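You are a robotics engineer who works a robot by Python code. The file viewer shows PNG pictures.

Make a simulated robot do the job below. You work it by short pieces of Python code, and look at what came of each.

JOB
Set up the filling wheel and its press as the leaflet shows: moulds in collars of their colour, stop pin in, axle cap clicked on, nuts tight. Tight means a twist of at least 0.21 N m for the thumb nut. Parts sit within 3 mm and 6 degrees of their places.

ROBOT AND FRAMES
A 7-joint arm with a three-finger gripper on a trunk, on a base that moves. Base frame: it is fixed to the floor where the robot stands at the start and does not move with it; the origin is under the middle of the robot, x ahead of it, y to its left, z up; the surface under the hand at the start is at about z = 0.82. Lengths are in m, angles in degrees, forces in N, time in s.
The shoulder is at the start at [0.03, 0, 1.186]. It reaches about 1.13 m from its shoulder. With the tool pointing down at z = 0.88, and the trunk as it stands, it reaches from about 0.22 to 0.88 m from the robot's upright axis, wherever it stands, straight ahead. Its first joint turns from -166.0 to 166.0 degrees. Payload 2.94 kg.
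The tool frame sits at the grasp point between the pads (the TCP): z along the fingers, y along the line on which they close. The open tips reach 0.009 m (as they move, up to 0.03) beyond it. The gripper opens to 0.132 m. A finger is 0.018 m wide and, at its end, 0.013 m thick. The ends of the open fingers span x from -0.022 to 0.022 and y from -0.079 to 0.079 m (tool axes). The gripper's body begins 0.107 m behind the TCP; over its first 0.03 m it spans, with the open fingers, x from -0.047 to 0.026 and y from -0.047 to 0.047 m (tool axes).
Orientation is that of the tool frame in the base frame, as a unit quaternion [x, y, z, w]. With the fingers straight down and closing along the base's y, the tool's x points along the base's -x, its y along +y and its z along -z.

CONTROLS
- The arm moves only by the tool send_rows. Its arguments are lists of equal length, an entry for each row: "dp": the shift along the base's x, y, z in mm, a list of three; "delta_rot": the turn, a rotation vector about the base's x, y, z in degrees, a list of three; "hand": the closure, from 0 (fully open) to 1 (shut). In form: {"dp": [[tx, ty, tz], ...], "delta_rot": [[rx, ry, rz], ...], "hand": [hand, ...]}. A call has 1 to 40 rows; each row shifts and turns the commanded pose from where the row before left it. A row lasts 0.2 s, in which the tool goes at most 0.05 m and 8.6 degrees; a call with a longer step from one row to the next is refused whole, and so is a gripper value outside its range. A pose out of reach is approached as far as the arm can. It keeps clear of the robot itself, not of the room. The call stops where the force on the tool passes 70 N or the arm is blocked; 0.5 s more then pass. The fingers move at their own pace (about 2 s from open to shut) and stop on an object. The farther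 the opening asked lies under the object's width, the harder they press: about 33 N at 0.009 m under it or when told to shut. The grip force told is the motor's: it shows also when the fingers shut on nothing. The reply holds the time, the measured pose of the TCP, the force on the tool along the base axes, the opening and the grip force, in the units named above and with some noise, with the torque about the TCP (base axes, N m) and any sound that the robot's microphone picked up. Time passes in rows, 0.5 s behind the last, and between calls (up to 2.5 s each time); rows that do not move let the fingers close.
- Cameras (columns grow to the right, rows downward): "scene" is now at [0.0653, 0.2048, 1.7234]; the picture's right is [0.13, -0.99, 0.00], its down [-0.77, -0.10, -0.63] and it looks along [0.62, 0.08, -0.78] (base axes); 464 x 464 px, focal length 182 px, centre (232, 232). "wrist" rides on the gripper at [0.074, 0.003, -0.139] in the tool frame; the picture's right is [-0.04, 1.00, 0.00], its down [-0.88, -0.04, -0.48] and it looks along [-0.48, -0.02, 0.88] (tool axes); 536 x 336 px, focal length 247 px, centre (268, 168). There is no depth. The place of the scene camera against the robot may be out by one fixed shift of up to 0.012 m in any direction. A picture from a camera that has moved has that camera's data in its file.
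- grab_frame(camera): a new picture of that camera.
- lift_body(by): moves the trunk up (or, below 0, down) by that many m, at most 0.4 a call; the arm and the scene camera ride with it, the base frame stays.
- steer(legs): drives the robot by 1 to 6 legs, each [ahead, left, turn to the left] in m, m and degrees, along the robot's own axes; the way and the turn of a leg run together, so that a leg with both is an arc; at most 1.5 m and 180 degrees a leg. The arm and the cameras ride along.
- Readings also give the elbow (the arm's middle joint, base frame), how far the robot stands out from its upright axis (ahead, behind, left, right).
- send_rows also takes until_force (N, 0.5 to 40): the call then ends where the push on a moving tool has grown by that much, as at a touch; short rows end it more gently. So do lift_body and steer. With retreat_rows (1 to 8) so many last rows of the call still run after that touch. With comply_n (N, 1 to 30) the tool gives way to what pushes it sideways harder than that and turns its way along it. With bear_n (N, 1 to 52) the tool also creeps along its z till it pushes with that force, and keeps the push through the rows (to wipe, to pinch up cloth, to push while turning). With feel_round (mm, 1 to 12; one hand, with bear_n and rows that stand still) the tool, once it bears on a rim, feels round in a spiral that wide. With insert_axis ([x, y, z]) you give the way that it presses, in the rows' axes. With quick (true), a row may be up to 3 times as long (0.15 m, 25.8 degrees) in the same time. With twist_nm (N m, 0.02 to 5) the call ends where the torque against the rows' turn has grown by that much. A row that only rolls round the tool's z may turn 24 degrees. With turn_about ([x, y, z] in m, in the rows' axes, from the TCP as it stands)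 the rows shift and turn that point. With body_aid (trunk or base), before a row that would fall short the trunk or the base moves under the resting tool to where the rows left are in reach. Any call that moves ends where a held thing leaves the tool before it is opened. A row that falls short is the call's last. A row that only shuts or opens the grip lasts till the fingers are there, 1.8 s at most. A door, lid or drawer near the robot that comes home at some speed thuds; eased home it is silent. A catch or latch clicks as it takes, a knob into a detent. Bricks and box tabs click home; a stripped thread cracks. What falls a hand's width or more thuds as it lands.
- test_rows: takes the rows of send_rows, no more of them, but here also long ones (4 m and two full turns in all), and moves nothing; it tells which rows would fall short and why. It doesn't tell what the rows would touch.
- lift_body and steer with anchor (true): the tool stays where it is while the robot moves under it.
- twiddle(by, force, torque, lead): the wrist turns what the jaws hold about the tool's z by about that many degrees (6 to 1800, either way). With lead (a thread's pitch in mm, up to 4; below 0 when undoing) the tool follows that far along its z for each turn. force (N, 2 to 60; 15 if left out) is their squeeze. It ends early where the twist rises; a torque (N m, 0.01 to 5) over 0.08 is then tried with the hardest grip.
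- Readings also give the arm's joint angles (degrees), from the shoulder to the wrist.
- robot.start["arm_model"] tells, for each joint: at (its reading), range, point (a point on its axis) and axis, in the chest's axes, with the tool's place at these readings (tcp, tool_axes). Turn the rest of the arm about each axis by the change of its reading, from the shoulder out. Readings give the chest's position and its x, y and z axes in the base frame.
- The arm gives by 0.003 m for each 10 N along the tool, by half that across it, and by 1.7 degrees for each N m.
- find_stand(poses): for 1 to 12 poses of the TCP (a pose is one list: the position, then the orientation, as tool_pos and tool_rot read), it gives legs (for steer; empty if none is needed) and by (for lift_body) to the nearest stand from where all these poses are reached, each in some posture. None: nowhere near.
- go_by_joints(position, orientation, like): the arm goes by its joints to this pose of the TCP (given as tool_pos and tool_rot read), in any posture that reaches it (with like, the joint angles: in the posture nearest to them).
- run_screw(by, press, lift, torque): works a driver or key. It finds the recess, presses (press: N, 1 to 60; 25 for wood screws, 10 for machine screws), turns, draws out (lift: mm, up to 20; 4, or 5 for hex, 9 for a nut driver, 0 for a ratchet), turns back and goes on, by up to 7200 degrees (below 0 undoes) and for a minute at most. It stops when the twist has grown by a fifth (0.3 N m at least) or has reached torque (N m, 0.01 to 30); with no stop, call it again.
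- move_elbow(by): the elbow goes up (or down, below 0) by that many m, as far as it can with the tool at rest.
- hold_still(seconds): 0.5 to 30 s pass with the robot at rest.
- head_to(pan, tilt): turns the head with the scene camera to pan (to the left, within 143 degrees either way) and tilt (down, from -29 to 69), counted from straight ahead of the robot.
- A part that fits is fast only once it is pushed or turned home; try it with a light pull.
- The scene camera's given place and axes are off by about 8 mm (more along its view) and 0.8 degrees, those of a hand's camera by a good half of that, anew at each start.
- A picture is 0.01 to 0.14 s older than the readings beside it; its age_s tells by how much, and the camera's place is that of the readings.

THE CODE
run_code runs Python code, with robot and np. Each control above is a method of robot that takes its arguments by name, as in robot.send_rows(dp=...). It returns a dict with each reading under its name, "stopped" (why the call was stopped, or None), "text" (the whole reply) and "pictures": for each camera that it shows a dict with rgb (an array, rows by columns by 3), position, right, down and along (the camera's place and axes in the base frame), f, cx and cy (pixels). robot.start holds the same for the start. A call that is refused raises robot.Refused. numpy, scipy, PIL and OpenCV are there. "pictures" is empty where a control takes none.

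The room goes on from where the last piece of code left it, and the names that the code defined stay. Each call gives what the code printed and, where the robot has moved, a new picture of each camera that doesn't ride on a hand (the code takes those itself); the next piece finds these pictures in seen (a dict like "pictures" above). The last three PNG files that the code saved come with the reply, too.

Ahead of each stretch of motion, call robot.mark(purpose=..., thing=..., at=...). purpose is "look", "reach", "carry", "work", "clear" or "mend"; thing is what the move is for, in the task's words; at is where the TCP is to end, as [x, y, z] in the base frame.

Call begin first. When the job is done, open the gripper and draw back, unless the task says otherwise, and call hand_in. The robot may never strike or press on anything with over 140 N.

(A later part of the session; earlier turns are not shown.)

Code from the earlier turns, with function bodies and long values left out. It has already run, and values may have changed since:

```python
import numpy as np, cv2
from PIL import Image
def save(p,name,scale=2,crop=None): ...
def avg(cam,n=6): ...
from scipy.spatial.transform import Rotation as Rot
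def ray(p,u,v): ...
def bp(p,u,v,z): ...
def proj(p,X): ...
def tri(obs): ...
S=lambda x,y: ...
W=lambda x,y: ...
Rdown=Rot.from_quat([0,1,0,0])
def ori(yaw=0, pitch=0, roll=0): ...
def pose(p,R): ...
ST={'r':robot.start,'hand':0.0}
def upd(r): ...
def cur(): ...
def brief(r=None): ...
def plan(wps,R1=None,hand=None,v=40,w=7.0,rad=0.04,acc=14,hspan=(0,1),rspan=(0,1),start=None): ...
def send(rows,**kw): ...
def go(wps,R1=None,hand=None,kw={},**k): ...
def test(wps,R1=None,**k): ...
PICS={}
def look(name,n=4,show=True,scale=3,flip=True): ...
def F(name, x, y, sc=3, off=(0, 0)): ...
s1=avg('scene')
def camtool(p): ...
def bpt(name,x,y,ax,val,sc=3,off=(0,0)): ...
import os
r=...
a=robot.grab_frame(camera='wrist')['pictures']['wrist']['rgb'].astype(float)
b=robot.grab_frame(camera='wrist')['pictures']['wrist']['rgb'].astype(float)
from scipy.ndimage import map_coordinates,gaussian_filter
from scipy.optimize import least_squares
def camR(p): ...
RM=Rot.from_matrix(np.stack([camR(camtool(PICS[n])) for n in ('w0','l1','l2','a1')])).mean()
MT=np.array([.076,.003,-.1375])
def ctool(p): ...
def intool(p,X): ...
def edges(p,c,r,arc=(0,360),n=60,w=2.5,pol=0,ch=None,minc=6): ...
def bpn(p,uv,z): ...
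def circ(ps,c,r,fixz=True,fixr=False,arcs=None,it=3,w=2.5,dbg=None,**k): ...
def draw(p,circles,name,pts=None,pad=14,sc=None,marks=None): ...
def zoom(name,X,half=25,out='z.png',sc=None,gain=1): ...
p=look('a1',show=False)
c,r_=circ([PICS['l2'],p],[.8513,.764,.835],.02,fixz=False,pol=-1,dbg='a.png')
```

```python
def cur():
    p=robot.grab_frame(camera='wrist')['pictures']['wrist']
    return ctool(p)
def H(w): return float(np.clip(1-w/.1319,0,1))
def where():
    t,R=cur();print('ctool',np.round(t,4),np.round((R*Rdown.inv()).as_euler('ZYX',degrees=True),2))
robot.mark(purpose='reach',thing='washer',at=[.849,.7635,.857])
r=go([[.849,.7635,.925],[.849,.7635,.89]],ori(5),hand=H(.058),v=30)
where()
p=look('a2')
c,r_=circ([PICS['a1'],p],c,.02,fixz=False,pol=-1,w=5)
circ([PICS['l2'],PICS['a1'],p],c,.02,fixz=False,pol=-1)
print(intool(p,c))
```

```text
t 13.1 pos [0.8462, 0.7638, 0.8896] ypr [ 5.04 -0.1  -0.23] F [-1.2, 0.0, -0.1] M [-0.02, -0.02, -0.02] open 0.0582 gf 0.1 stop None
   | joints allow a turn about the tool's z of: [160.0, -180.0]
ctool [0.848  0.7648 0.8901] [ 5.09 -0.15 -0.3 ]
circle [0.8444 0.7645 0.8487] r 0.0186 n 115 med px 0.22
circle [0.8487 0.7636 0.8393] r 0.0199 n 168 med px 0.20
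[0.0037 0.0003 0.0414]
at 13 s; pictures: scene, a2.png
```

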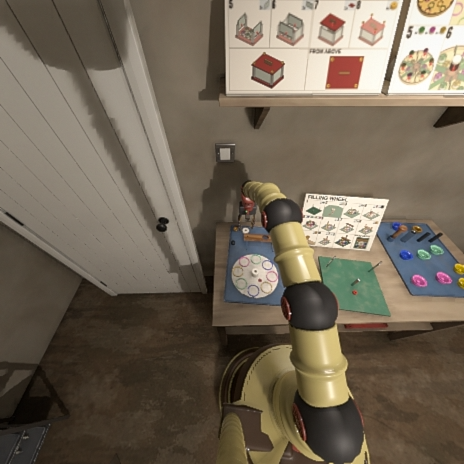

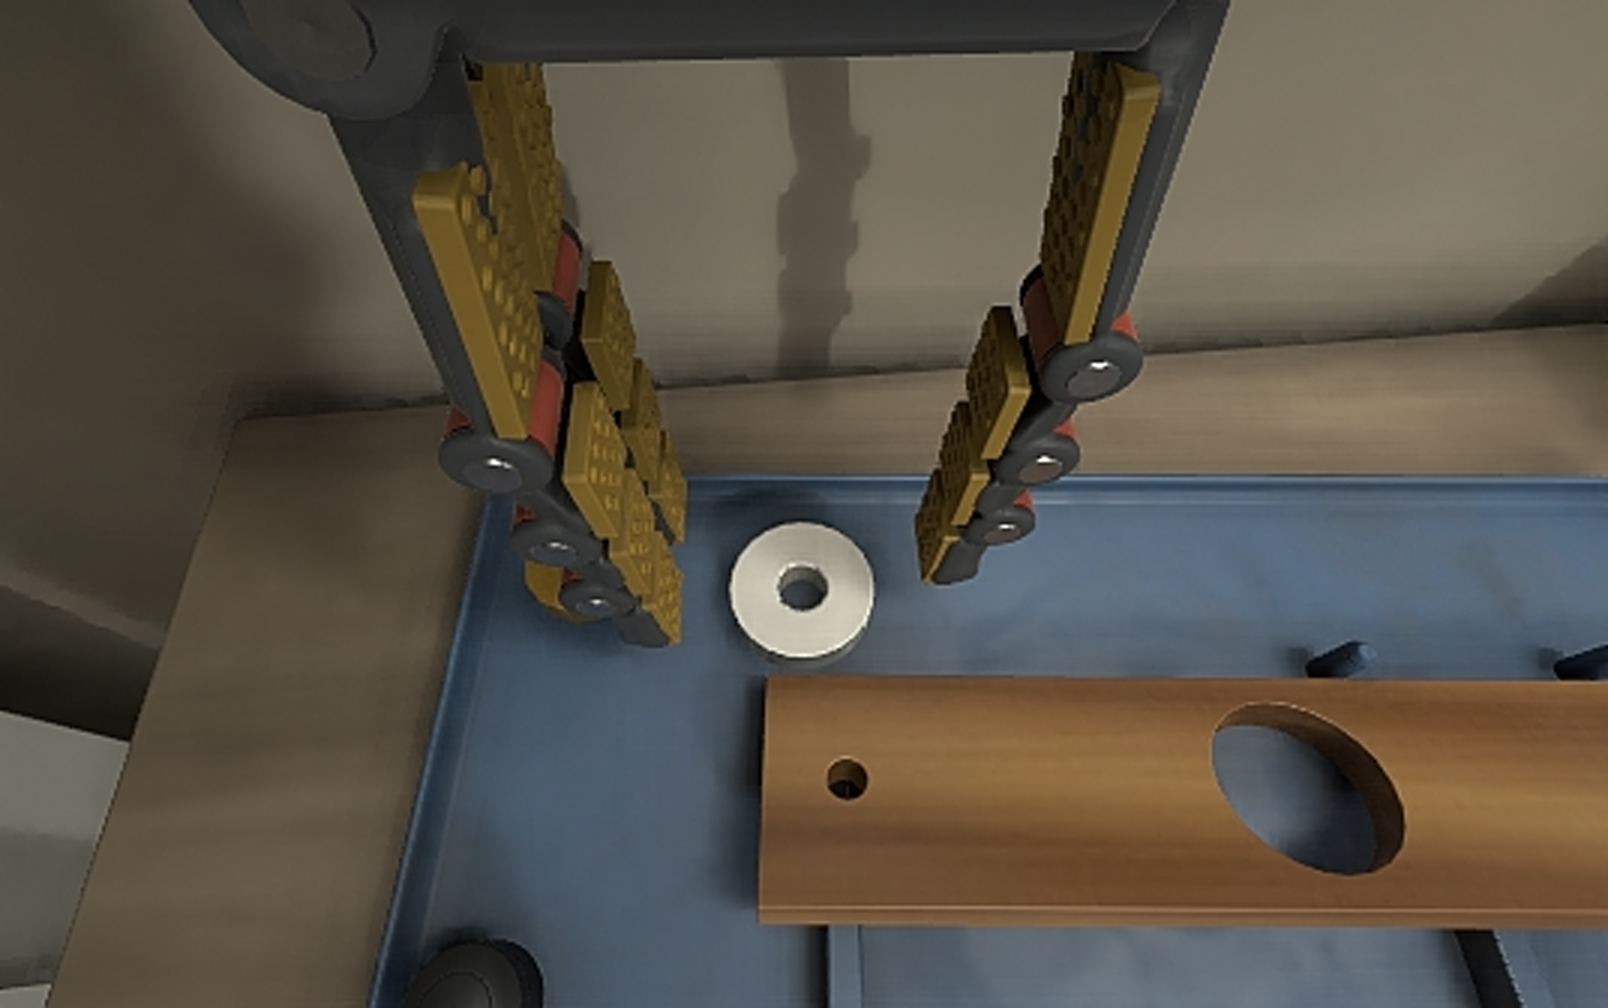

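```python
for n in ('l2','a1','a2'):
    for z in (.83,.84):
        circ(PICS[n],bp(PICS[n],*proj(PICS[n],[.8487,.7636,.8393]),z),.02,pol=-1)
print('holeL',*tri([F('a1',742,724),F('a2',847,778)]))
print('cornerFL',*tri([F('a1',694,658),F('a2',767,677)]))
print('cornerNL',*tri([F('a1',677,803),F('a2',759,909)]))
print('peg1',*tri([F('a1',1193,608),F('a2',1362,655)]))
print('tBL',*tri([F('a1',377,447),F('a2',240,420)]))
X,_=tri([F('a1',1066,727),F('a2',1305,786)]);print(X,_)
circ([PICS['a1'],PICS['a2']],X,.021,fixz=False,w=4,dbg='a.png')
for n in ('l2','a1','a2'): print(n,PICS[n]['tp'],ctool(PICS[n])[0],camtool(PICS[n])['position'],camtool(PICS[n])['along'])
```

```text
circle [0.8555 0.7649 0.83  ] r 0.0207 n 60 med px 0.09
circle [0.8484 0.7634 0.84  ] r 0.0199 n 60 med px 0.09
circle [0.8528 0.7638 0.83  ] r 0.0204 n 59 med px 0.13
circle [0.8485 0.7636 0.84  ] r 0.0197 n 59 med px 0.13
circle [0.852  0.7649 0.83  ] r 0.0205 n 60 med px 0.12
circle [0.8479 0.7647 0.84  ] r 0.0195 n 60 med px 0.11
holeL [0.767  0.7635 0.9974] [array([-9.3, 21.7]), array([ 36.3, -96. ])]
cornerFL [0.7505 0.7597 1.078 ] [array([-15. ,  68.6]), array([-6.4, 32.3])]
cornerNL [0.7618 0.7737 0.9511] [array([-16.5,  16.8]), array([ 35.7, -41.1])]
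peg1 [0.8341 0.6247 0.8489] [array([ 0.2, -1.2]), array([-0.3,  1.7])]
tBL [0.9088 0.9587 0.8187] [array([ 0.1, -0.3]), array([-0.1,  0.4])]
[0.7826 0.6965 0.9216] [array([-1.2,  9.4]), array([  1.1, -17.4])]
circle [0.783  0.6966 0.9249] r 0.0199 n 23 med px 0.21
l2 [0.8093 0.7211 1.0212] [0.8088 0.7212 1.0244] [ 0.0746  0.0029 -0.1404] [-0.475  -0.0195  0.8798]
a1 [0.8092 0.7612 0.9605] [0.8126 0.7612 0.9621] [ 0.0727  0.0027 -0.1391] [-0.4754 -0.0205  0.8795]
a2 [0.8462 0.7638 0.8896] [0.848  0.7648 0.8901] [ 0.0742  0.0039 -0.138 ] [-0.4758 -0.0212  0.8794]
at 13 s; pictures: a.png
```

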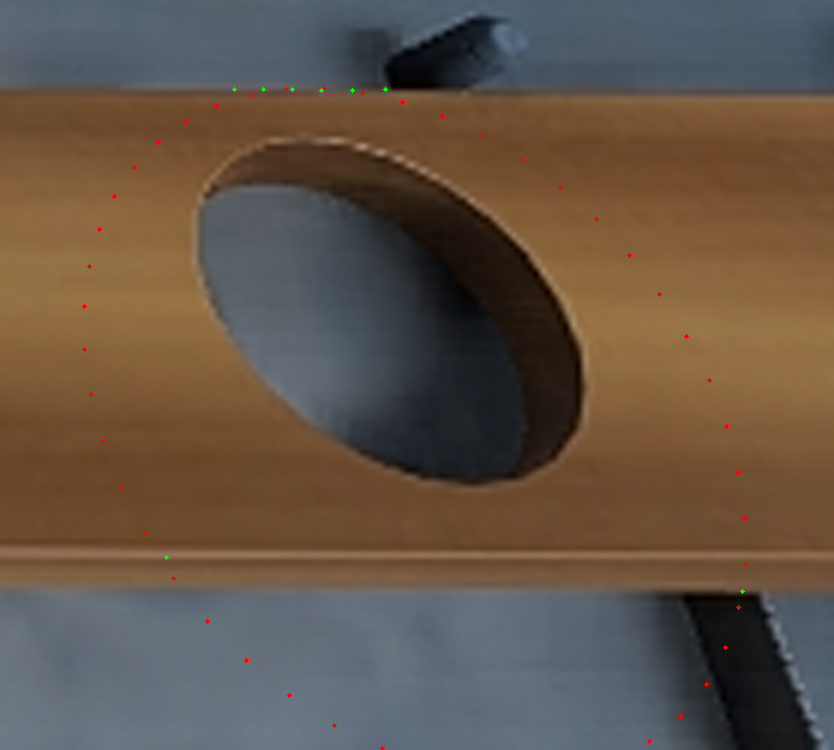

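```python
s2=avg('scene')
a=cv2.resize(s1['rgb'][215:275,220:305],None,fx=10,fy=10,interpolation=cv2.INTER_CUBIC)
b=cv2.resize(s2['rgb'][215:275,220:305],None,fx=10,fy=10,interpolation=cv2.INTER_CUBIC)
Image.fromarray(np.vstack([a,b])).save('a.png')
save(PICS['a1']['rgb'][::-1,::-1].copy(),'b.png',3)
p=look('a3')
```

```text
at 13 s; pictures: a.png, b.png, a3.png
```

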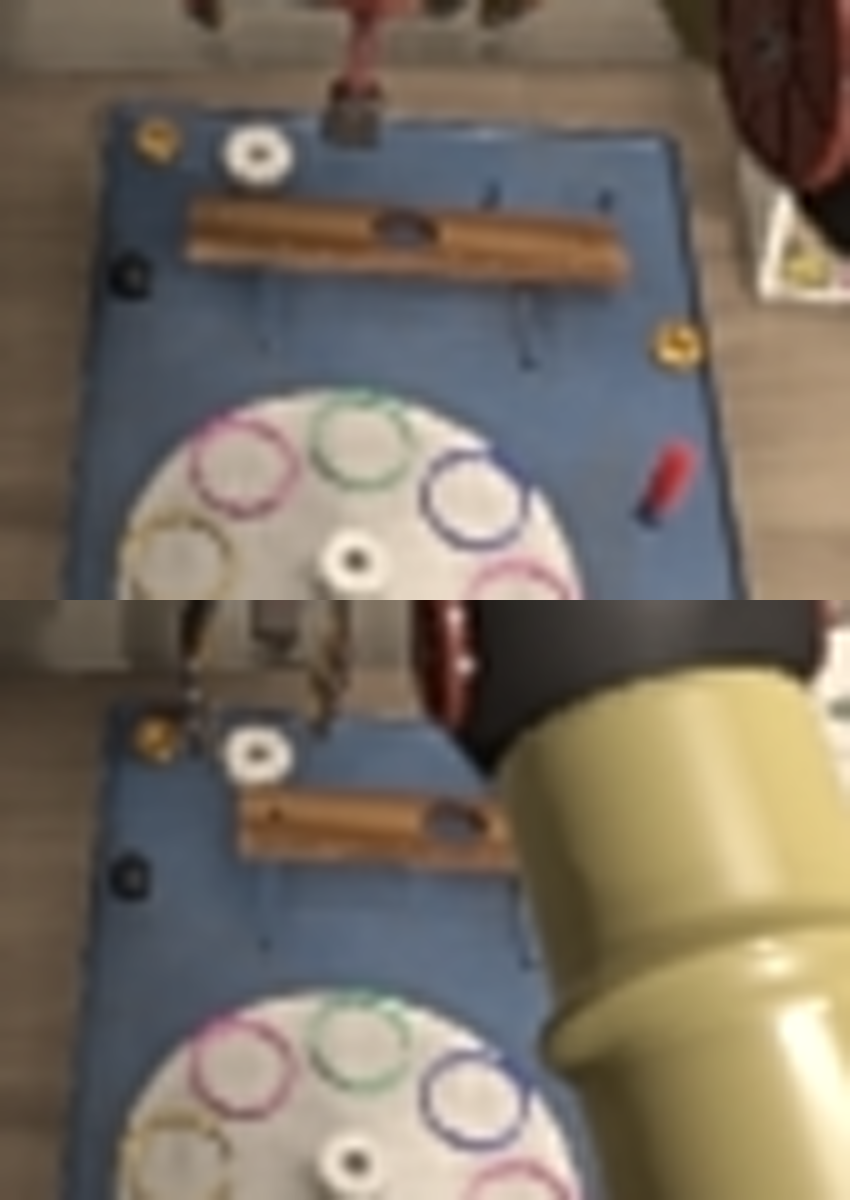

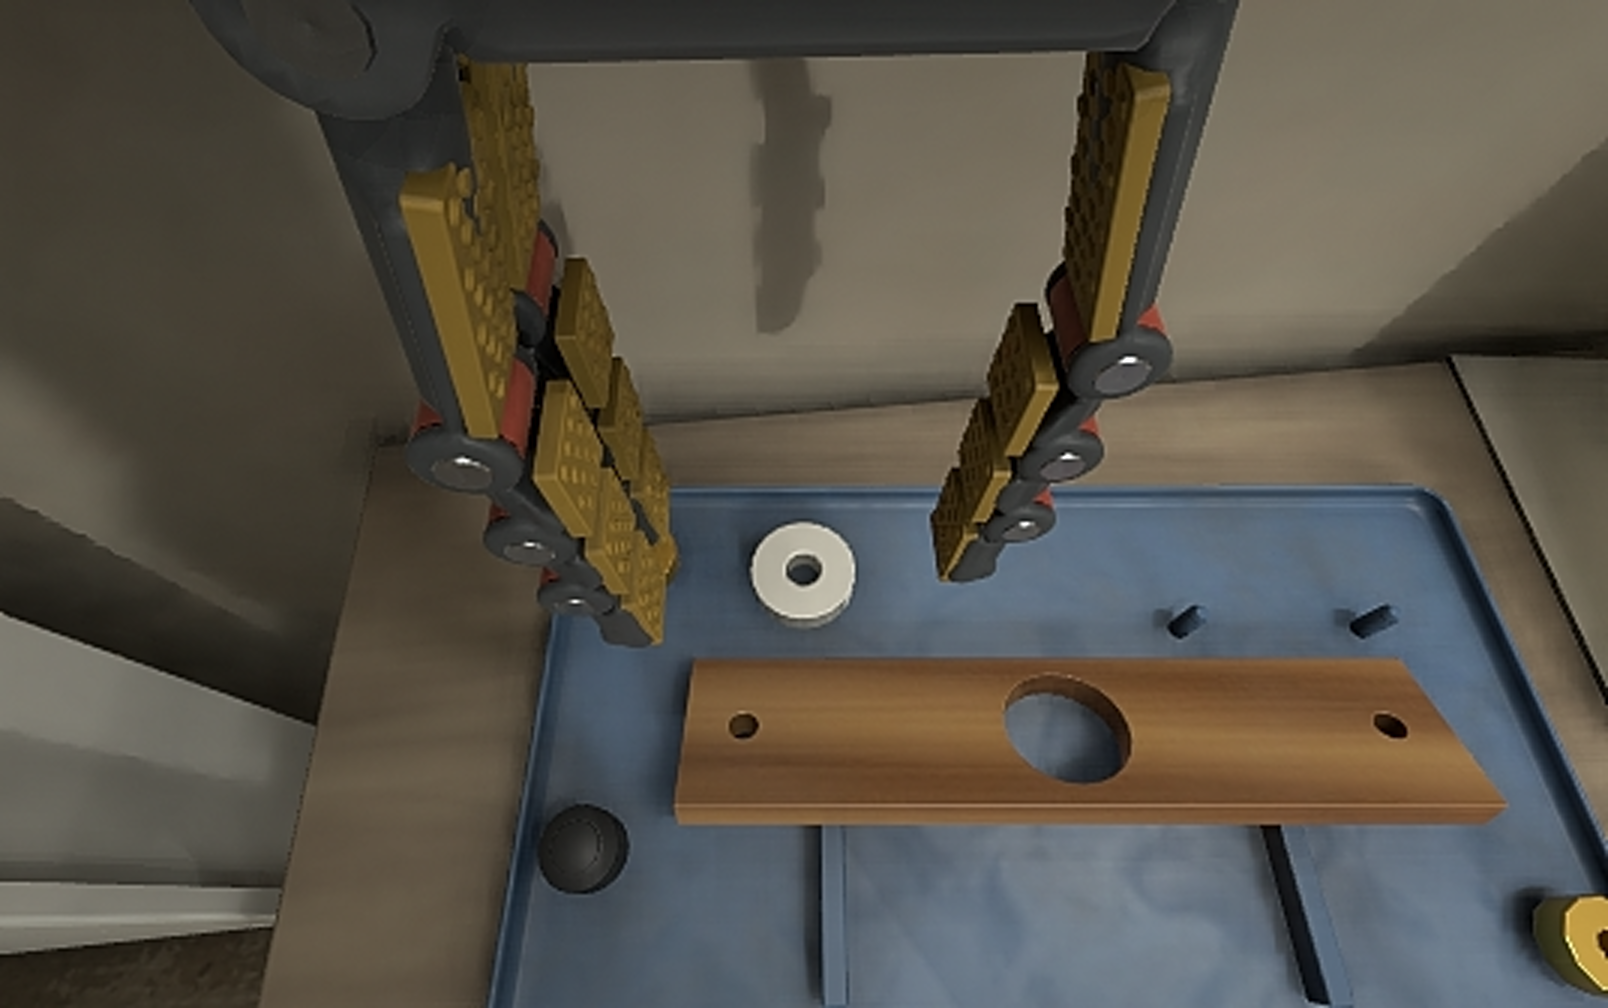

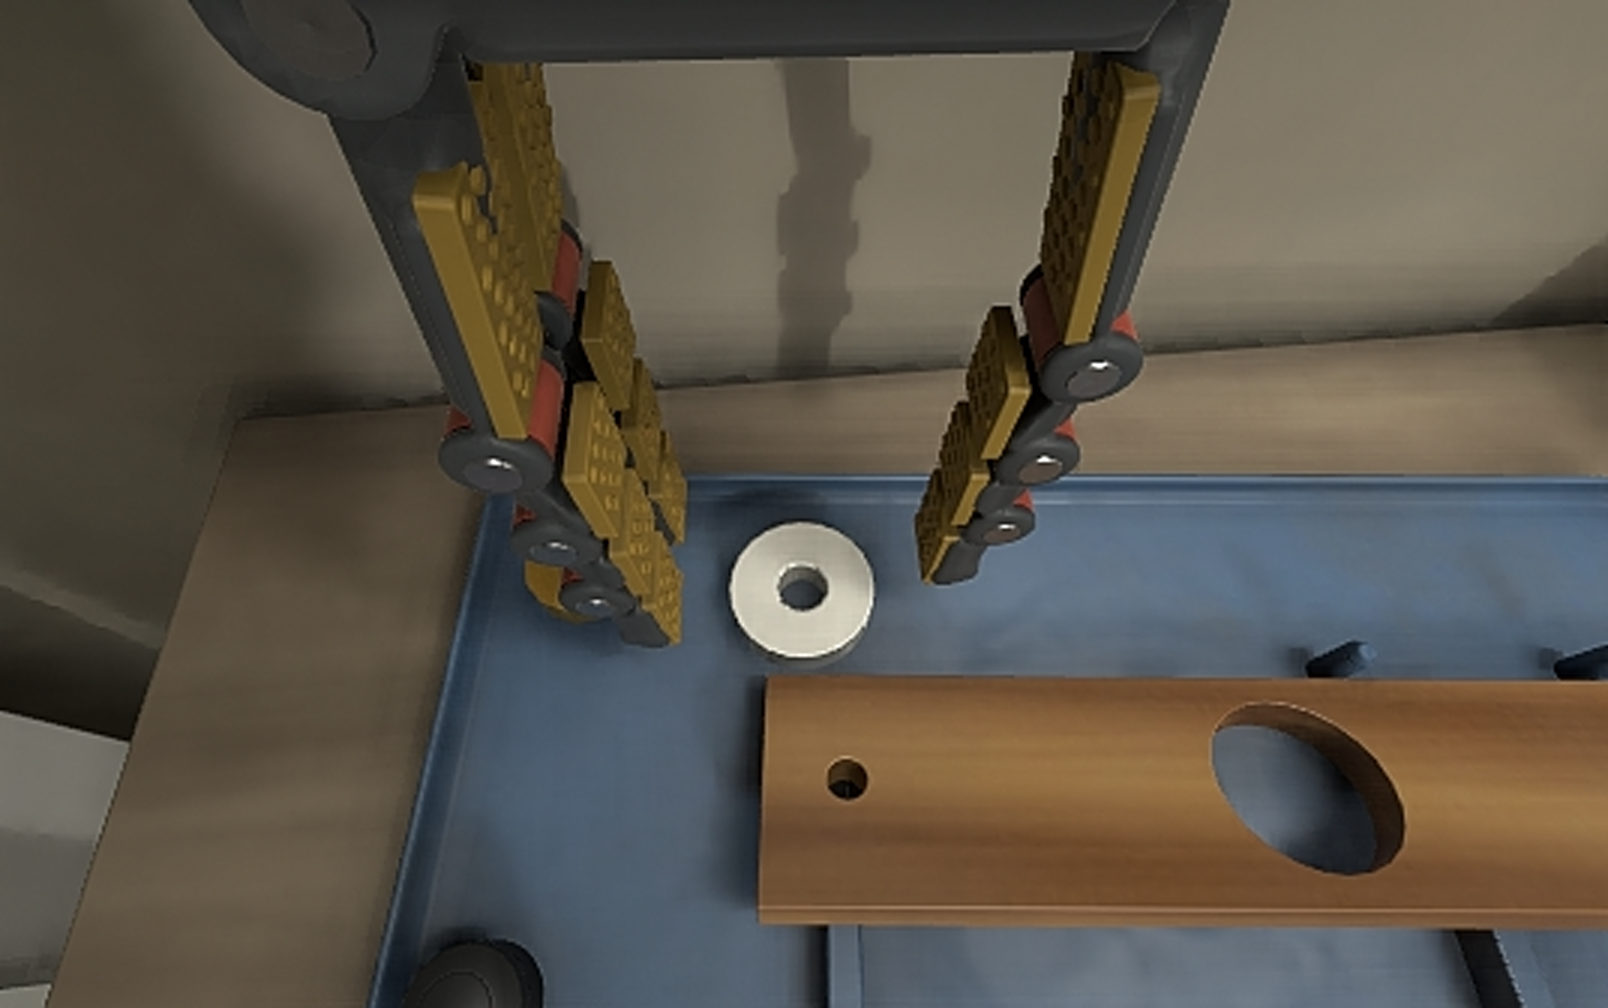

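```python
c,_=circ(PICS['a3'],[.85,.7648,.835],.02,pol=-1)
r=go([[c[0],c[1],.8555]],ori(5),v=15,kw=dict(until_force=5))
where()
def grip(w,n=1):
    return send(dict(dp=[[0,0,0]]*n,delta_rot=[[0,0,0]]*n,hand=[H(w)]*n))
p=look('a4')
c4,r4=circ(p,c,.02,pol=-1); print(intool(p,c4))
```

```text
circle [0.85   0.7648 0.835 ] r 0.0200 n 60 med px 0.11
t 15.3 pos [0.847, 0.7627, 0.8544] ypr [ 5.04 -0.01  0.11] F [-0.2, 0.2, 1.0] M [0.0, 0.01, 0.0] open 0.0582 gf 0.1 stop stopped in row 4: the force on the tool changed by as much as was asked; the commanded pose now lies on the row's line, as far along as the tool got
   | joints allow a turn about the tool's z of: [160.0, -180.0]
   | stopped in row 4: the force on the tool changed by as much as was asked; the commanded pose now lies on the row's line, as far along as the tool got
ctool [0.8487 0.7638 0.8581] [ 5.05 -0.04  0.04]
circle [0.85  0.764 0.835] r 0.0203 n 60 med px 0.12
[-0.0013  0.0001  0.0231]
at 15 s; pictures: scene, a4.png
```

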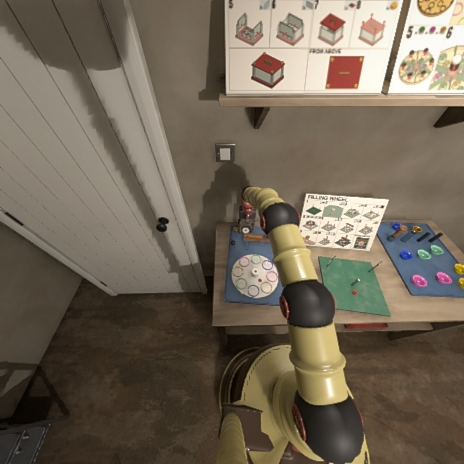

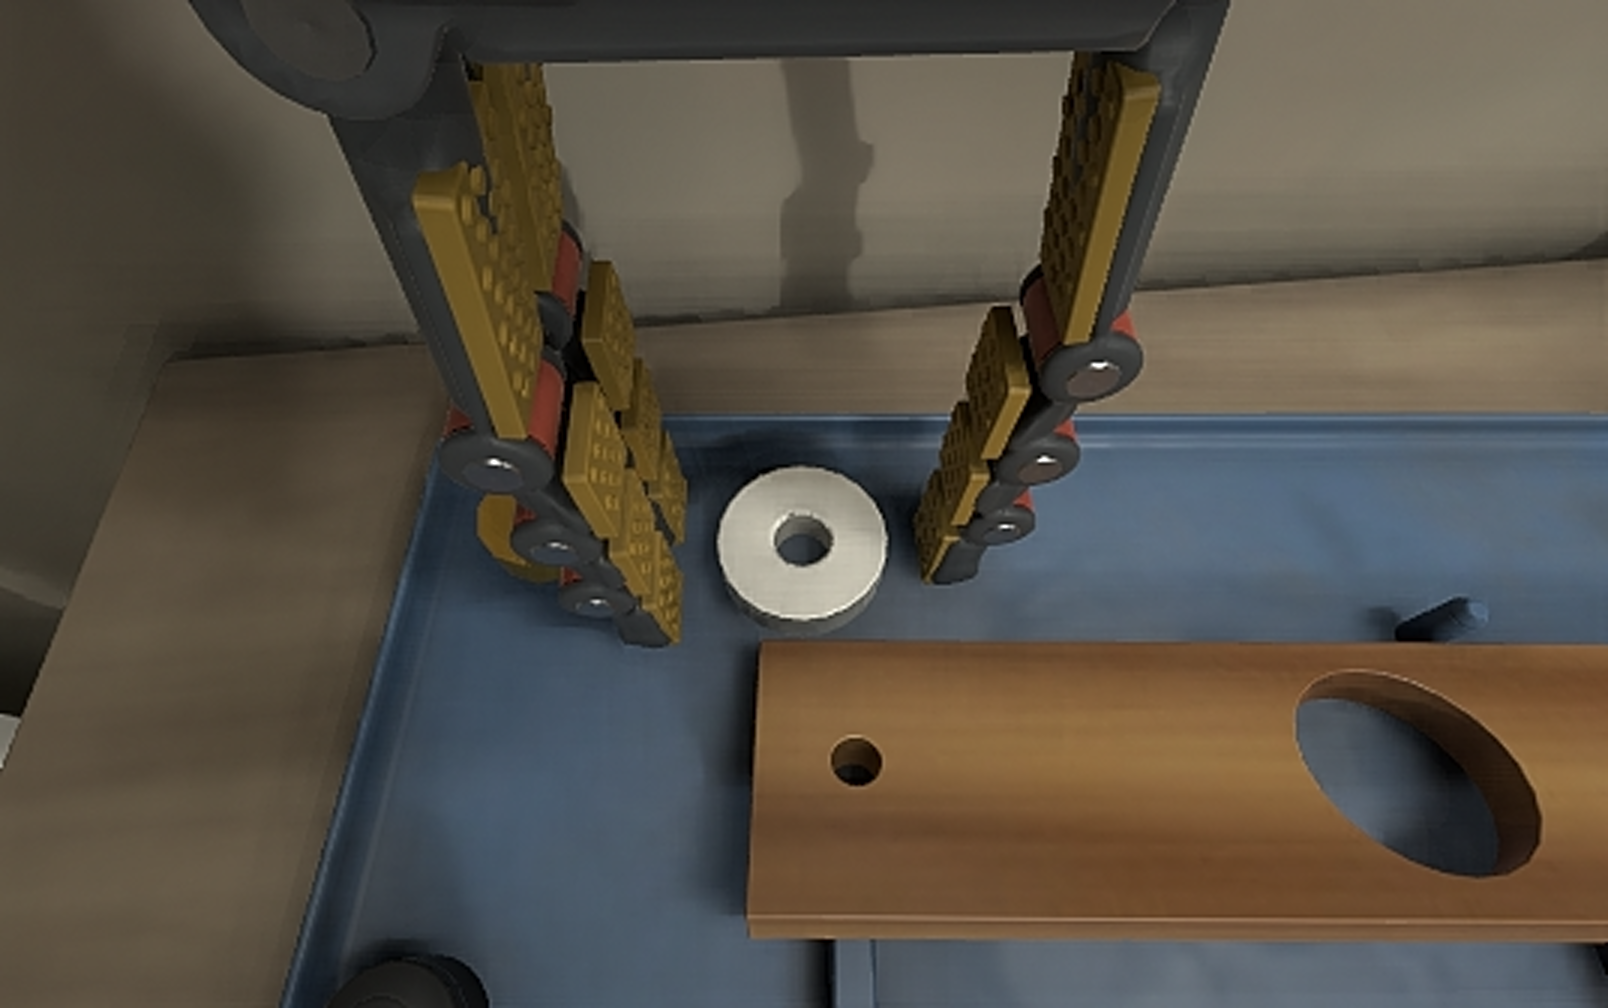

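```python
r=upd(robot.hold_still(seconds=0.5));brief();where()
def rel(d,hand=None,n=1,rot=(0,0,0),**kw):
    h=ST['hand'] if hand is None else hand
    return send(dict(dp=[[x/n for x in d]]*n,delta_rot=[[x/n for x in rot]]*n,hand=[h]*n),**kw)
r=send(dict(dp=[[1,0,1.5],[0,0,0],[0,0,0]],delta_rot=[[0,0,0]]*3,hand=[H(.05),H(.028),H(.028)]))
where()
p=look('a5')
c5,r5=circ(p,c,.02,pol=-1); print(intool(p,c5))
```

```text
t 15.9 pos [0.8485, 0.7626, 0.8546] ypr [ 5.04 -0.01  0.11] F [-0.2, -0.3, 0.1] M [0.03, -0.02, 0.0] open 0.0582 gf 0.2 stop None
   | mean force: [0.34, -0.31, 0.36]
ctool [0.8506 0.766  0.8577] [ 4.97 -0.02  0.1 ]
t 17.3 pos [0.8494, 0.7644, 0.8559] ypr [ 5.04 -0.01  0.11] F [-0.4, -0.5, 0.3] M [0.04, -0.04, -0.01] open 0.038 gf 31.5 stop None
   | mean force: [0.02, -0.13, 0.49]
   | joints allow a turn about the tool's z of: [160.0, -180.0]
ctool [0.8495 0.7635 0.858 ] [ 5.07  0.15 -0.01]
circle [0.8488 0.7637 0.835 ] r 0.0201 n 60 med px 0.11
[0.0007 0.0003 0.023 ]
at 17 s; pictures: scene, a5.png
```

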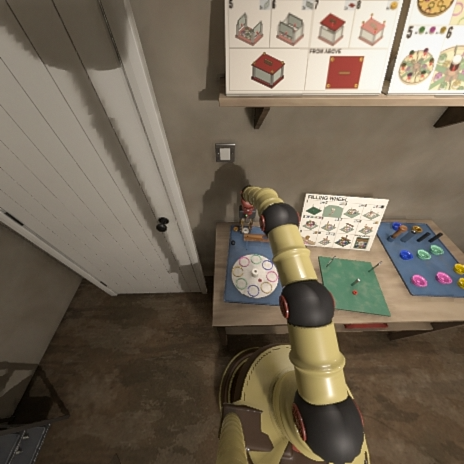

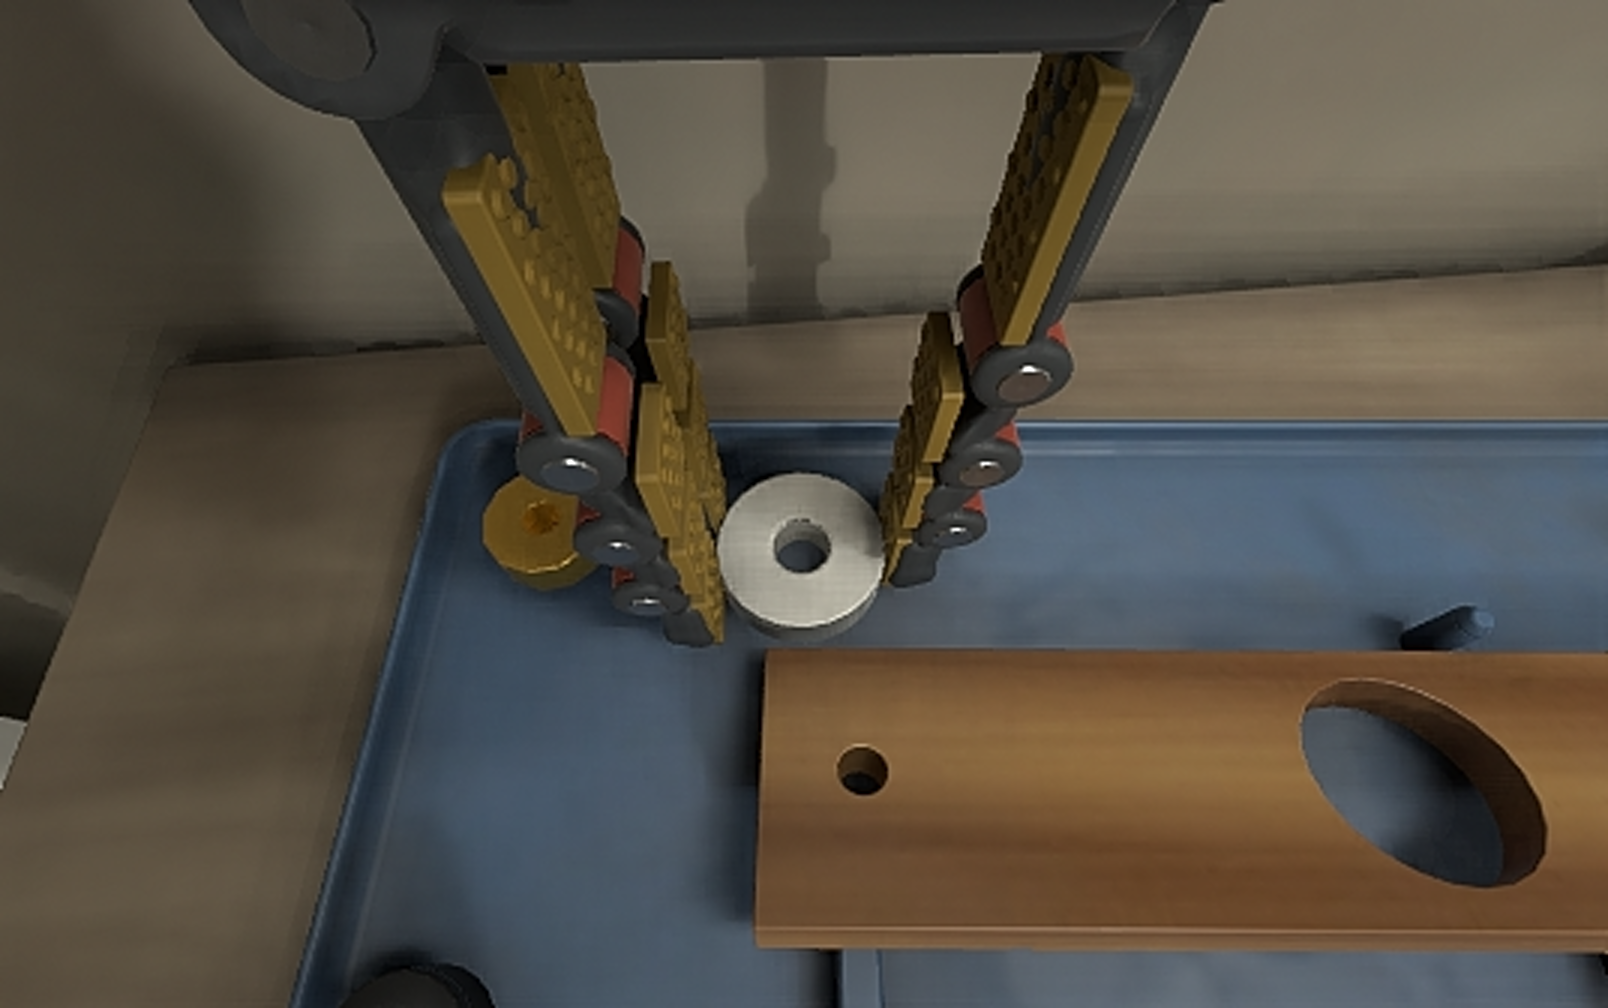

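```python
NOM=np.array([.074,.003,-.139])
KF={'x':np.array([.8486,.7637,.8565]),'P':np.eye(3)*.0004**2,'R':ori(5.04),'Rm':ori(5.04)}
SAMP=[]
def kfup(z,s):
    K=KF['P']@np.linalg.inv(KF['P']+np.eye(3)*s*s);KF['x']=KF['x']+K@(z-KF['x']);KF['P']=(np.eye(3)-K)@KF['P']
def measure(r):
    p=robot.grab_frame(camera='wrist')['pictures']['wrist']
    Rc=Rot.from_matrix(camR(p))*RM.inv();Rt=Rot.from_quat(r['tool_rot'])
    R=Rot.from_quat([Rc.as_quat(),Rt.as_quat()]).mean();KF['Rm']=R
    z1=np.array(r['tool_pos']);z2=p['position']-R.apply(NOM)
    SAMP.append(dict(pred=KF['x'].copy(),P=np.diag(KF['P']).copy(),z1=z1,z2=z2,R=R,Rc=Rc,Rt=Rt))
    kfup(z1,.0008);kfup(z2,.001)
def free(r,s=.02):
    upd(r);KF['P']=KF['P']+np.eye(3)*s*s;measure(r);KF['R']=KF['Rm'];brief(r);where();return r
def cur(): return KF['x'].copy(),KF['R']
def where():
    print('est',np.round(KF['x'],4),'sd',np.round(np.sqrt(np.diag(KF['P']))*1000,1),np.round((KF['Rm']*Rdown.inv()).as_euler('ZYX',degrees=True),2))
def send(rows,**kw):
    n=len(rows['dp'])
    for i in range(0,n,40):
        sub={k:v[i:i+40] for k,v in rows.items()}
        r=upd(robot.send_rows(**sub,**kw)); ST['hand']=sub['hand'][-1]
        d=np.sum(sub['dp'],0)/1000;KF['x']=KF['x']+d;L=np.linalg.norm(d)
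        for q in sub['delta_rot']: KF['R']=Rot.from_rotvec(np.radians(q))*KF['R']
        KF['P']=KF['P']+np.eye(3)*(.0002**2+min(.001,.006*L)**2)
        soft=any(k in kw for k in('comply_n','bear_n','body_aid'))
        if soft: KF['P']=KF['P']+np.eye(3)*.02**2
        elif r['stopped']:
            D=np.array(sub['dp'])/1000;KF['P']=KF['P']+D.T@D*100+np.eye(3)*.0003**2
        measure(r)
        if soft or (r['stopped'] and np.abs(sub['delta_rot']).sum()>.5): KF['R']=KF['Rm']
        if r['stopped']: break
    brief(r);where(); return r
def setcam(p):
    R=p['R'];M=(R*RM).as_matrix()
    p['position']=p['t']+R.apply(MT);p['right'],p['down'],p['along']=M[:,0],M[:,1],M[:,2]
def look(name,n=4,show=True,scale=3):
    rs=[robot.grab_frame(camera='wrist')['pictures']['wrist'] for i in range(n)]
    p=dict(rs[-1]); p['rgb']=np.mean([q['rgb'].astype(float) for q in rs],0).round().astype(np.uint8)
    p['raw']={k:p[k].copy() for k in ('position','right','down','along')}
    p['tp']=np.array(ST['r']['tool_pos']);p['tq']=np.array(ST['r']['tool_rot']);p['base']=ST['r']['robot x, y, heading']
    p['t']=KF['x'].copy();p['R']=KF['Rm'];setcam(p)
    PICS[name]=p
    if show: save(p['rgb'][::-1,::-1].copy(),name+'.png',scale)
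    return p
for n,p in PICS.items():
    if 'raw' in p: continue
    p['raw']={k:np.array(p[k]).copy() for k in ('position','right','down','along')}
    Rc=Rot.from_matrix(camR(p))*RM.inv();p['R']=Rot.from_quat([Rc.as_quat(),p['tq']]).mean()
    p['t']=.6*p['tp']+.4*(p['position']-p['R'].apply(NOM));setcam(p)
robot.mark(purpose='carry',thing='washer',at=[.568,.216,.865])
wp=[[.8486,.7637,.97],[.66,.58,1.0],[.60,.30,.99]]
test(wp,ori(0))
r=go(wp,ori(0),rad=.07,rspan=(.15,1))
p=look('b1')
```

```text
every row is in reach
t 22.2 pos [0.5994, 0.301, 0.9899] ypr [-0.11  0.    0.  ] F [-0.1, 0.4, -0.5] M [0.01, 0.02, -0.02] open 0.038 gf 31.3 stop None
   | joints allow a turn about the tool's z of: [190.0, -140.0]
est [0.5991 0.3009 0.9902] sd [0.5 0.5 0.5] [-0.12 -0.07 -0.06]
at 22 s; pictures: scene, b1.png
```

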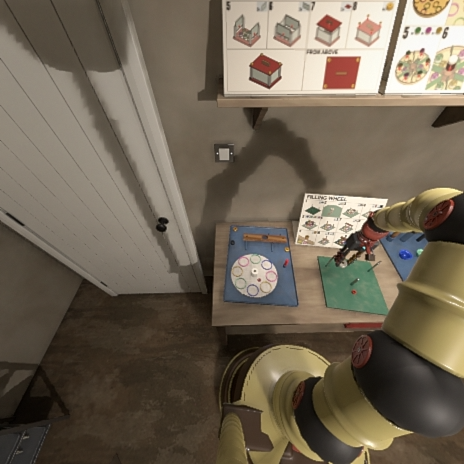

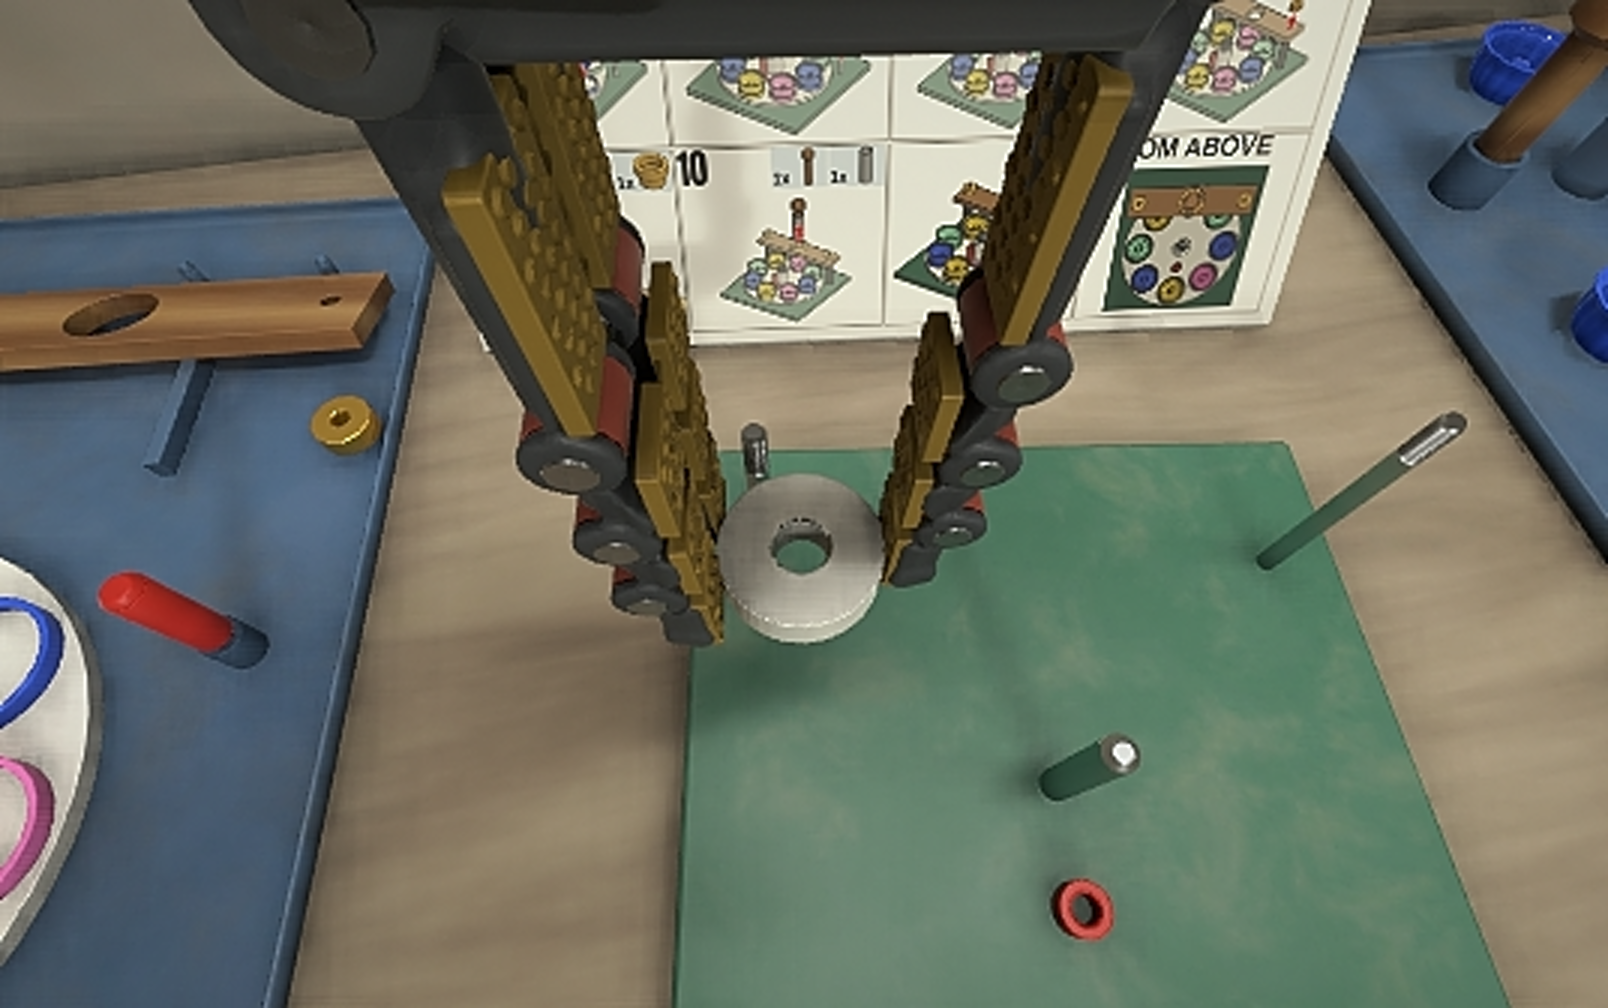

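```python
print('axle top',*tri([W(950,368),F('b1',1121,752)]))
print('axle base',*tri([W(935,343),F('b1',1056,784)]))
print('red',*tri([W(940,282),F('b1',1086,909)]))
print('postR top',*tri([W(781,526),F('b1',1455,422)]))
print('postR base',*tri([W(786,457),F('b1',1267,561)]))
print('plate FR',*tri([W(749,527),F('b1',1284,443)]))
print('leaf BR',*tri([W(729,605),F('b1',1270,324),F('l1',1124,931)]))
print('pin',*tri([W(1430,443),F('b1',121,590)]))
zoom('b1',(1090,820),40,'a.png')
```

```text
axle top [0.5582 0.2079 0.8975] [array([-0.1,  0.5]), array([ 0.1, -1. ])]
axle base [0.5589 0.2084 0.8354] [array([ 0.1, -0.2]), array([-0.1,  0.3])]
red [0.517  0.2088 0.8407] [array([-0.2,  0.4]), array([ 0.2, -0.9])]
postR top [0.6441 0.0981 0.9389] [array([0. , 0.3]), array([-0. , -0.6])]
postR base [0.6439 0.0988 0.8347] [array([-0. ,  0.3]), array([-0. , -0.5])]
plate FR [0.7071 0.0653 0.8289] [array([0. , 0.2]), array([-0. , -0.3])]
leaf BR [0.7877 0.0407 0.823 ] [array([-0.2,  0.1]), array([0. , 0.5]), array([ 0. , -1.1])]
pin [0.6422 0.5639 0.8572] [array([0.3, 0.5]), array([-0.5, -0.8])]
a.png sc 11 off (323, 233)
at 22 s; pictures: a.png
```

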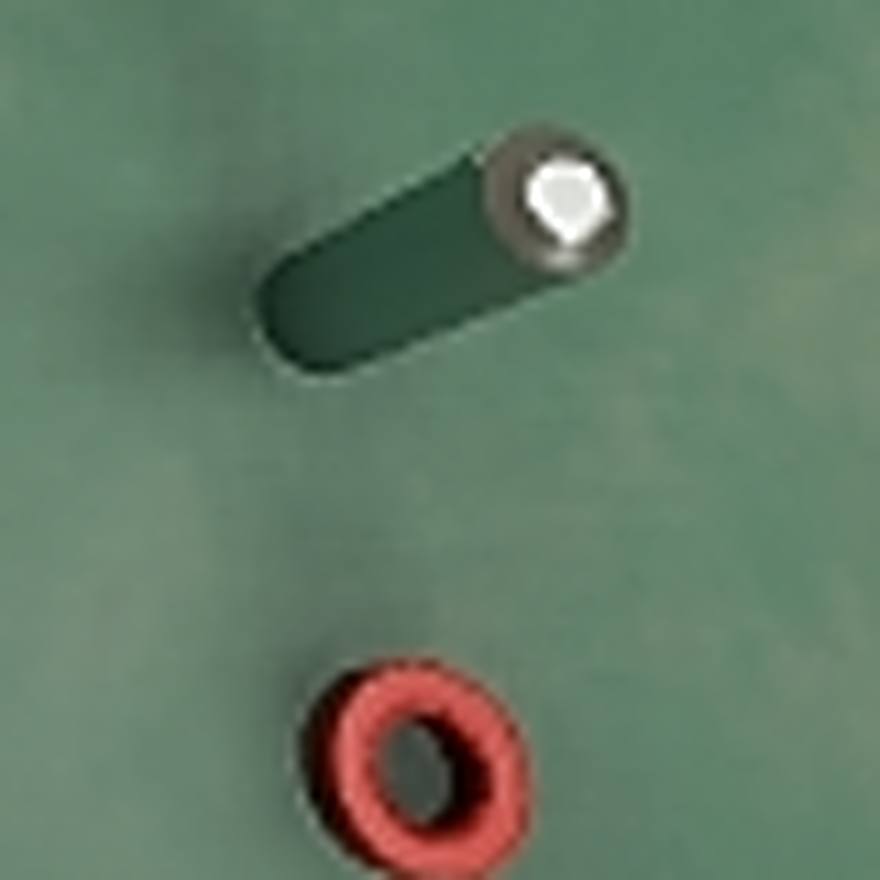

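```python
r=go([[.582,.209,.95]],ori(0),v=35)
p=look('b2')
zoom('b2',[.5585,.208,.897],45,'a.png')
```

```text
t 23.7 pos [0.5828, 0.208, 0.9475] ypr [-0.11  0.    0.11] F [-0.1, -0.2, 0.4] M [-0.01, 0.01, -0.01] open 0.038 gf 31.3 stop None
   | joints allow a turn about the tool's z of: [200.0, -130.0]
est [0.5824 0.2089 0.9488] sd [0.5 0.5 0.5] [-0.06 -0.06  0.11]
a.png sc 10 off (225, 180)
at 24 s; pictures: scene, b2.png, a.png
```

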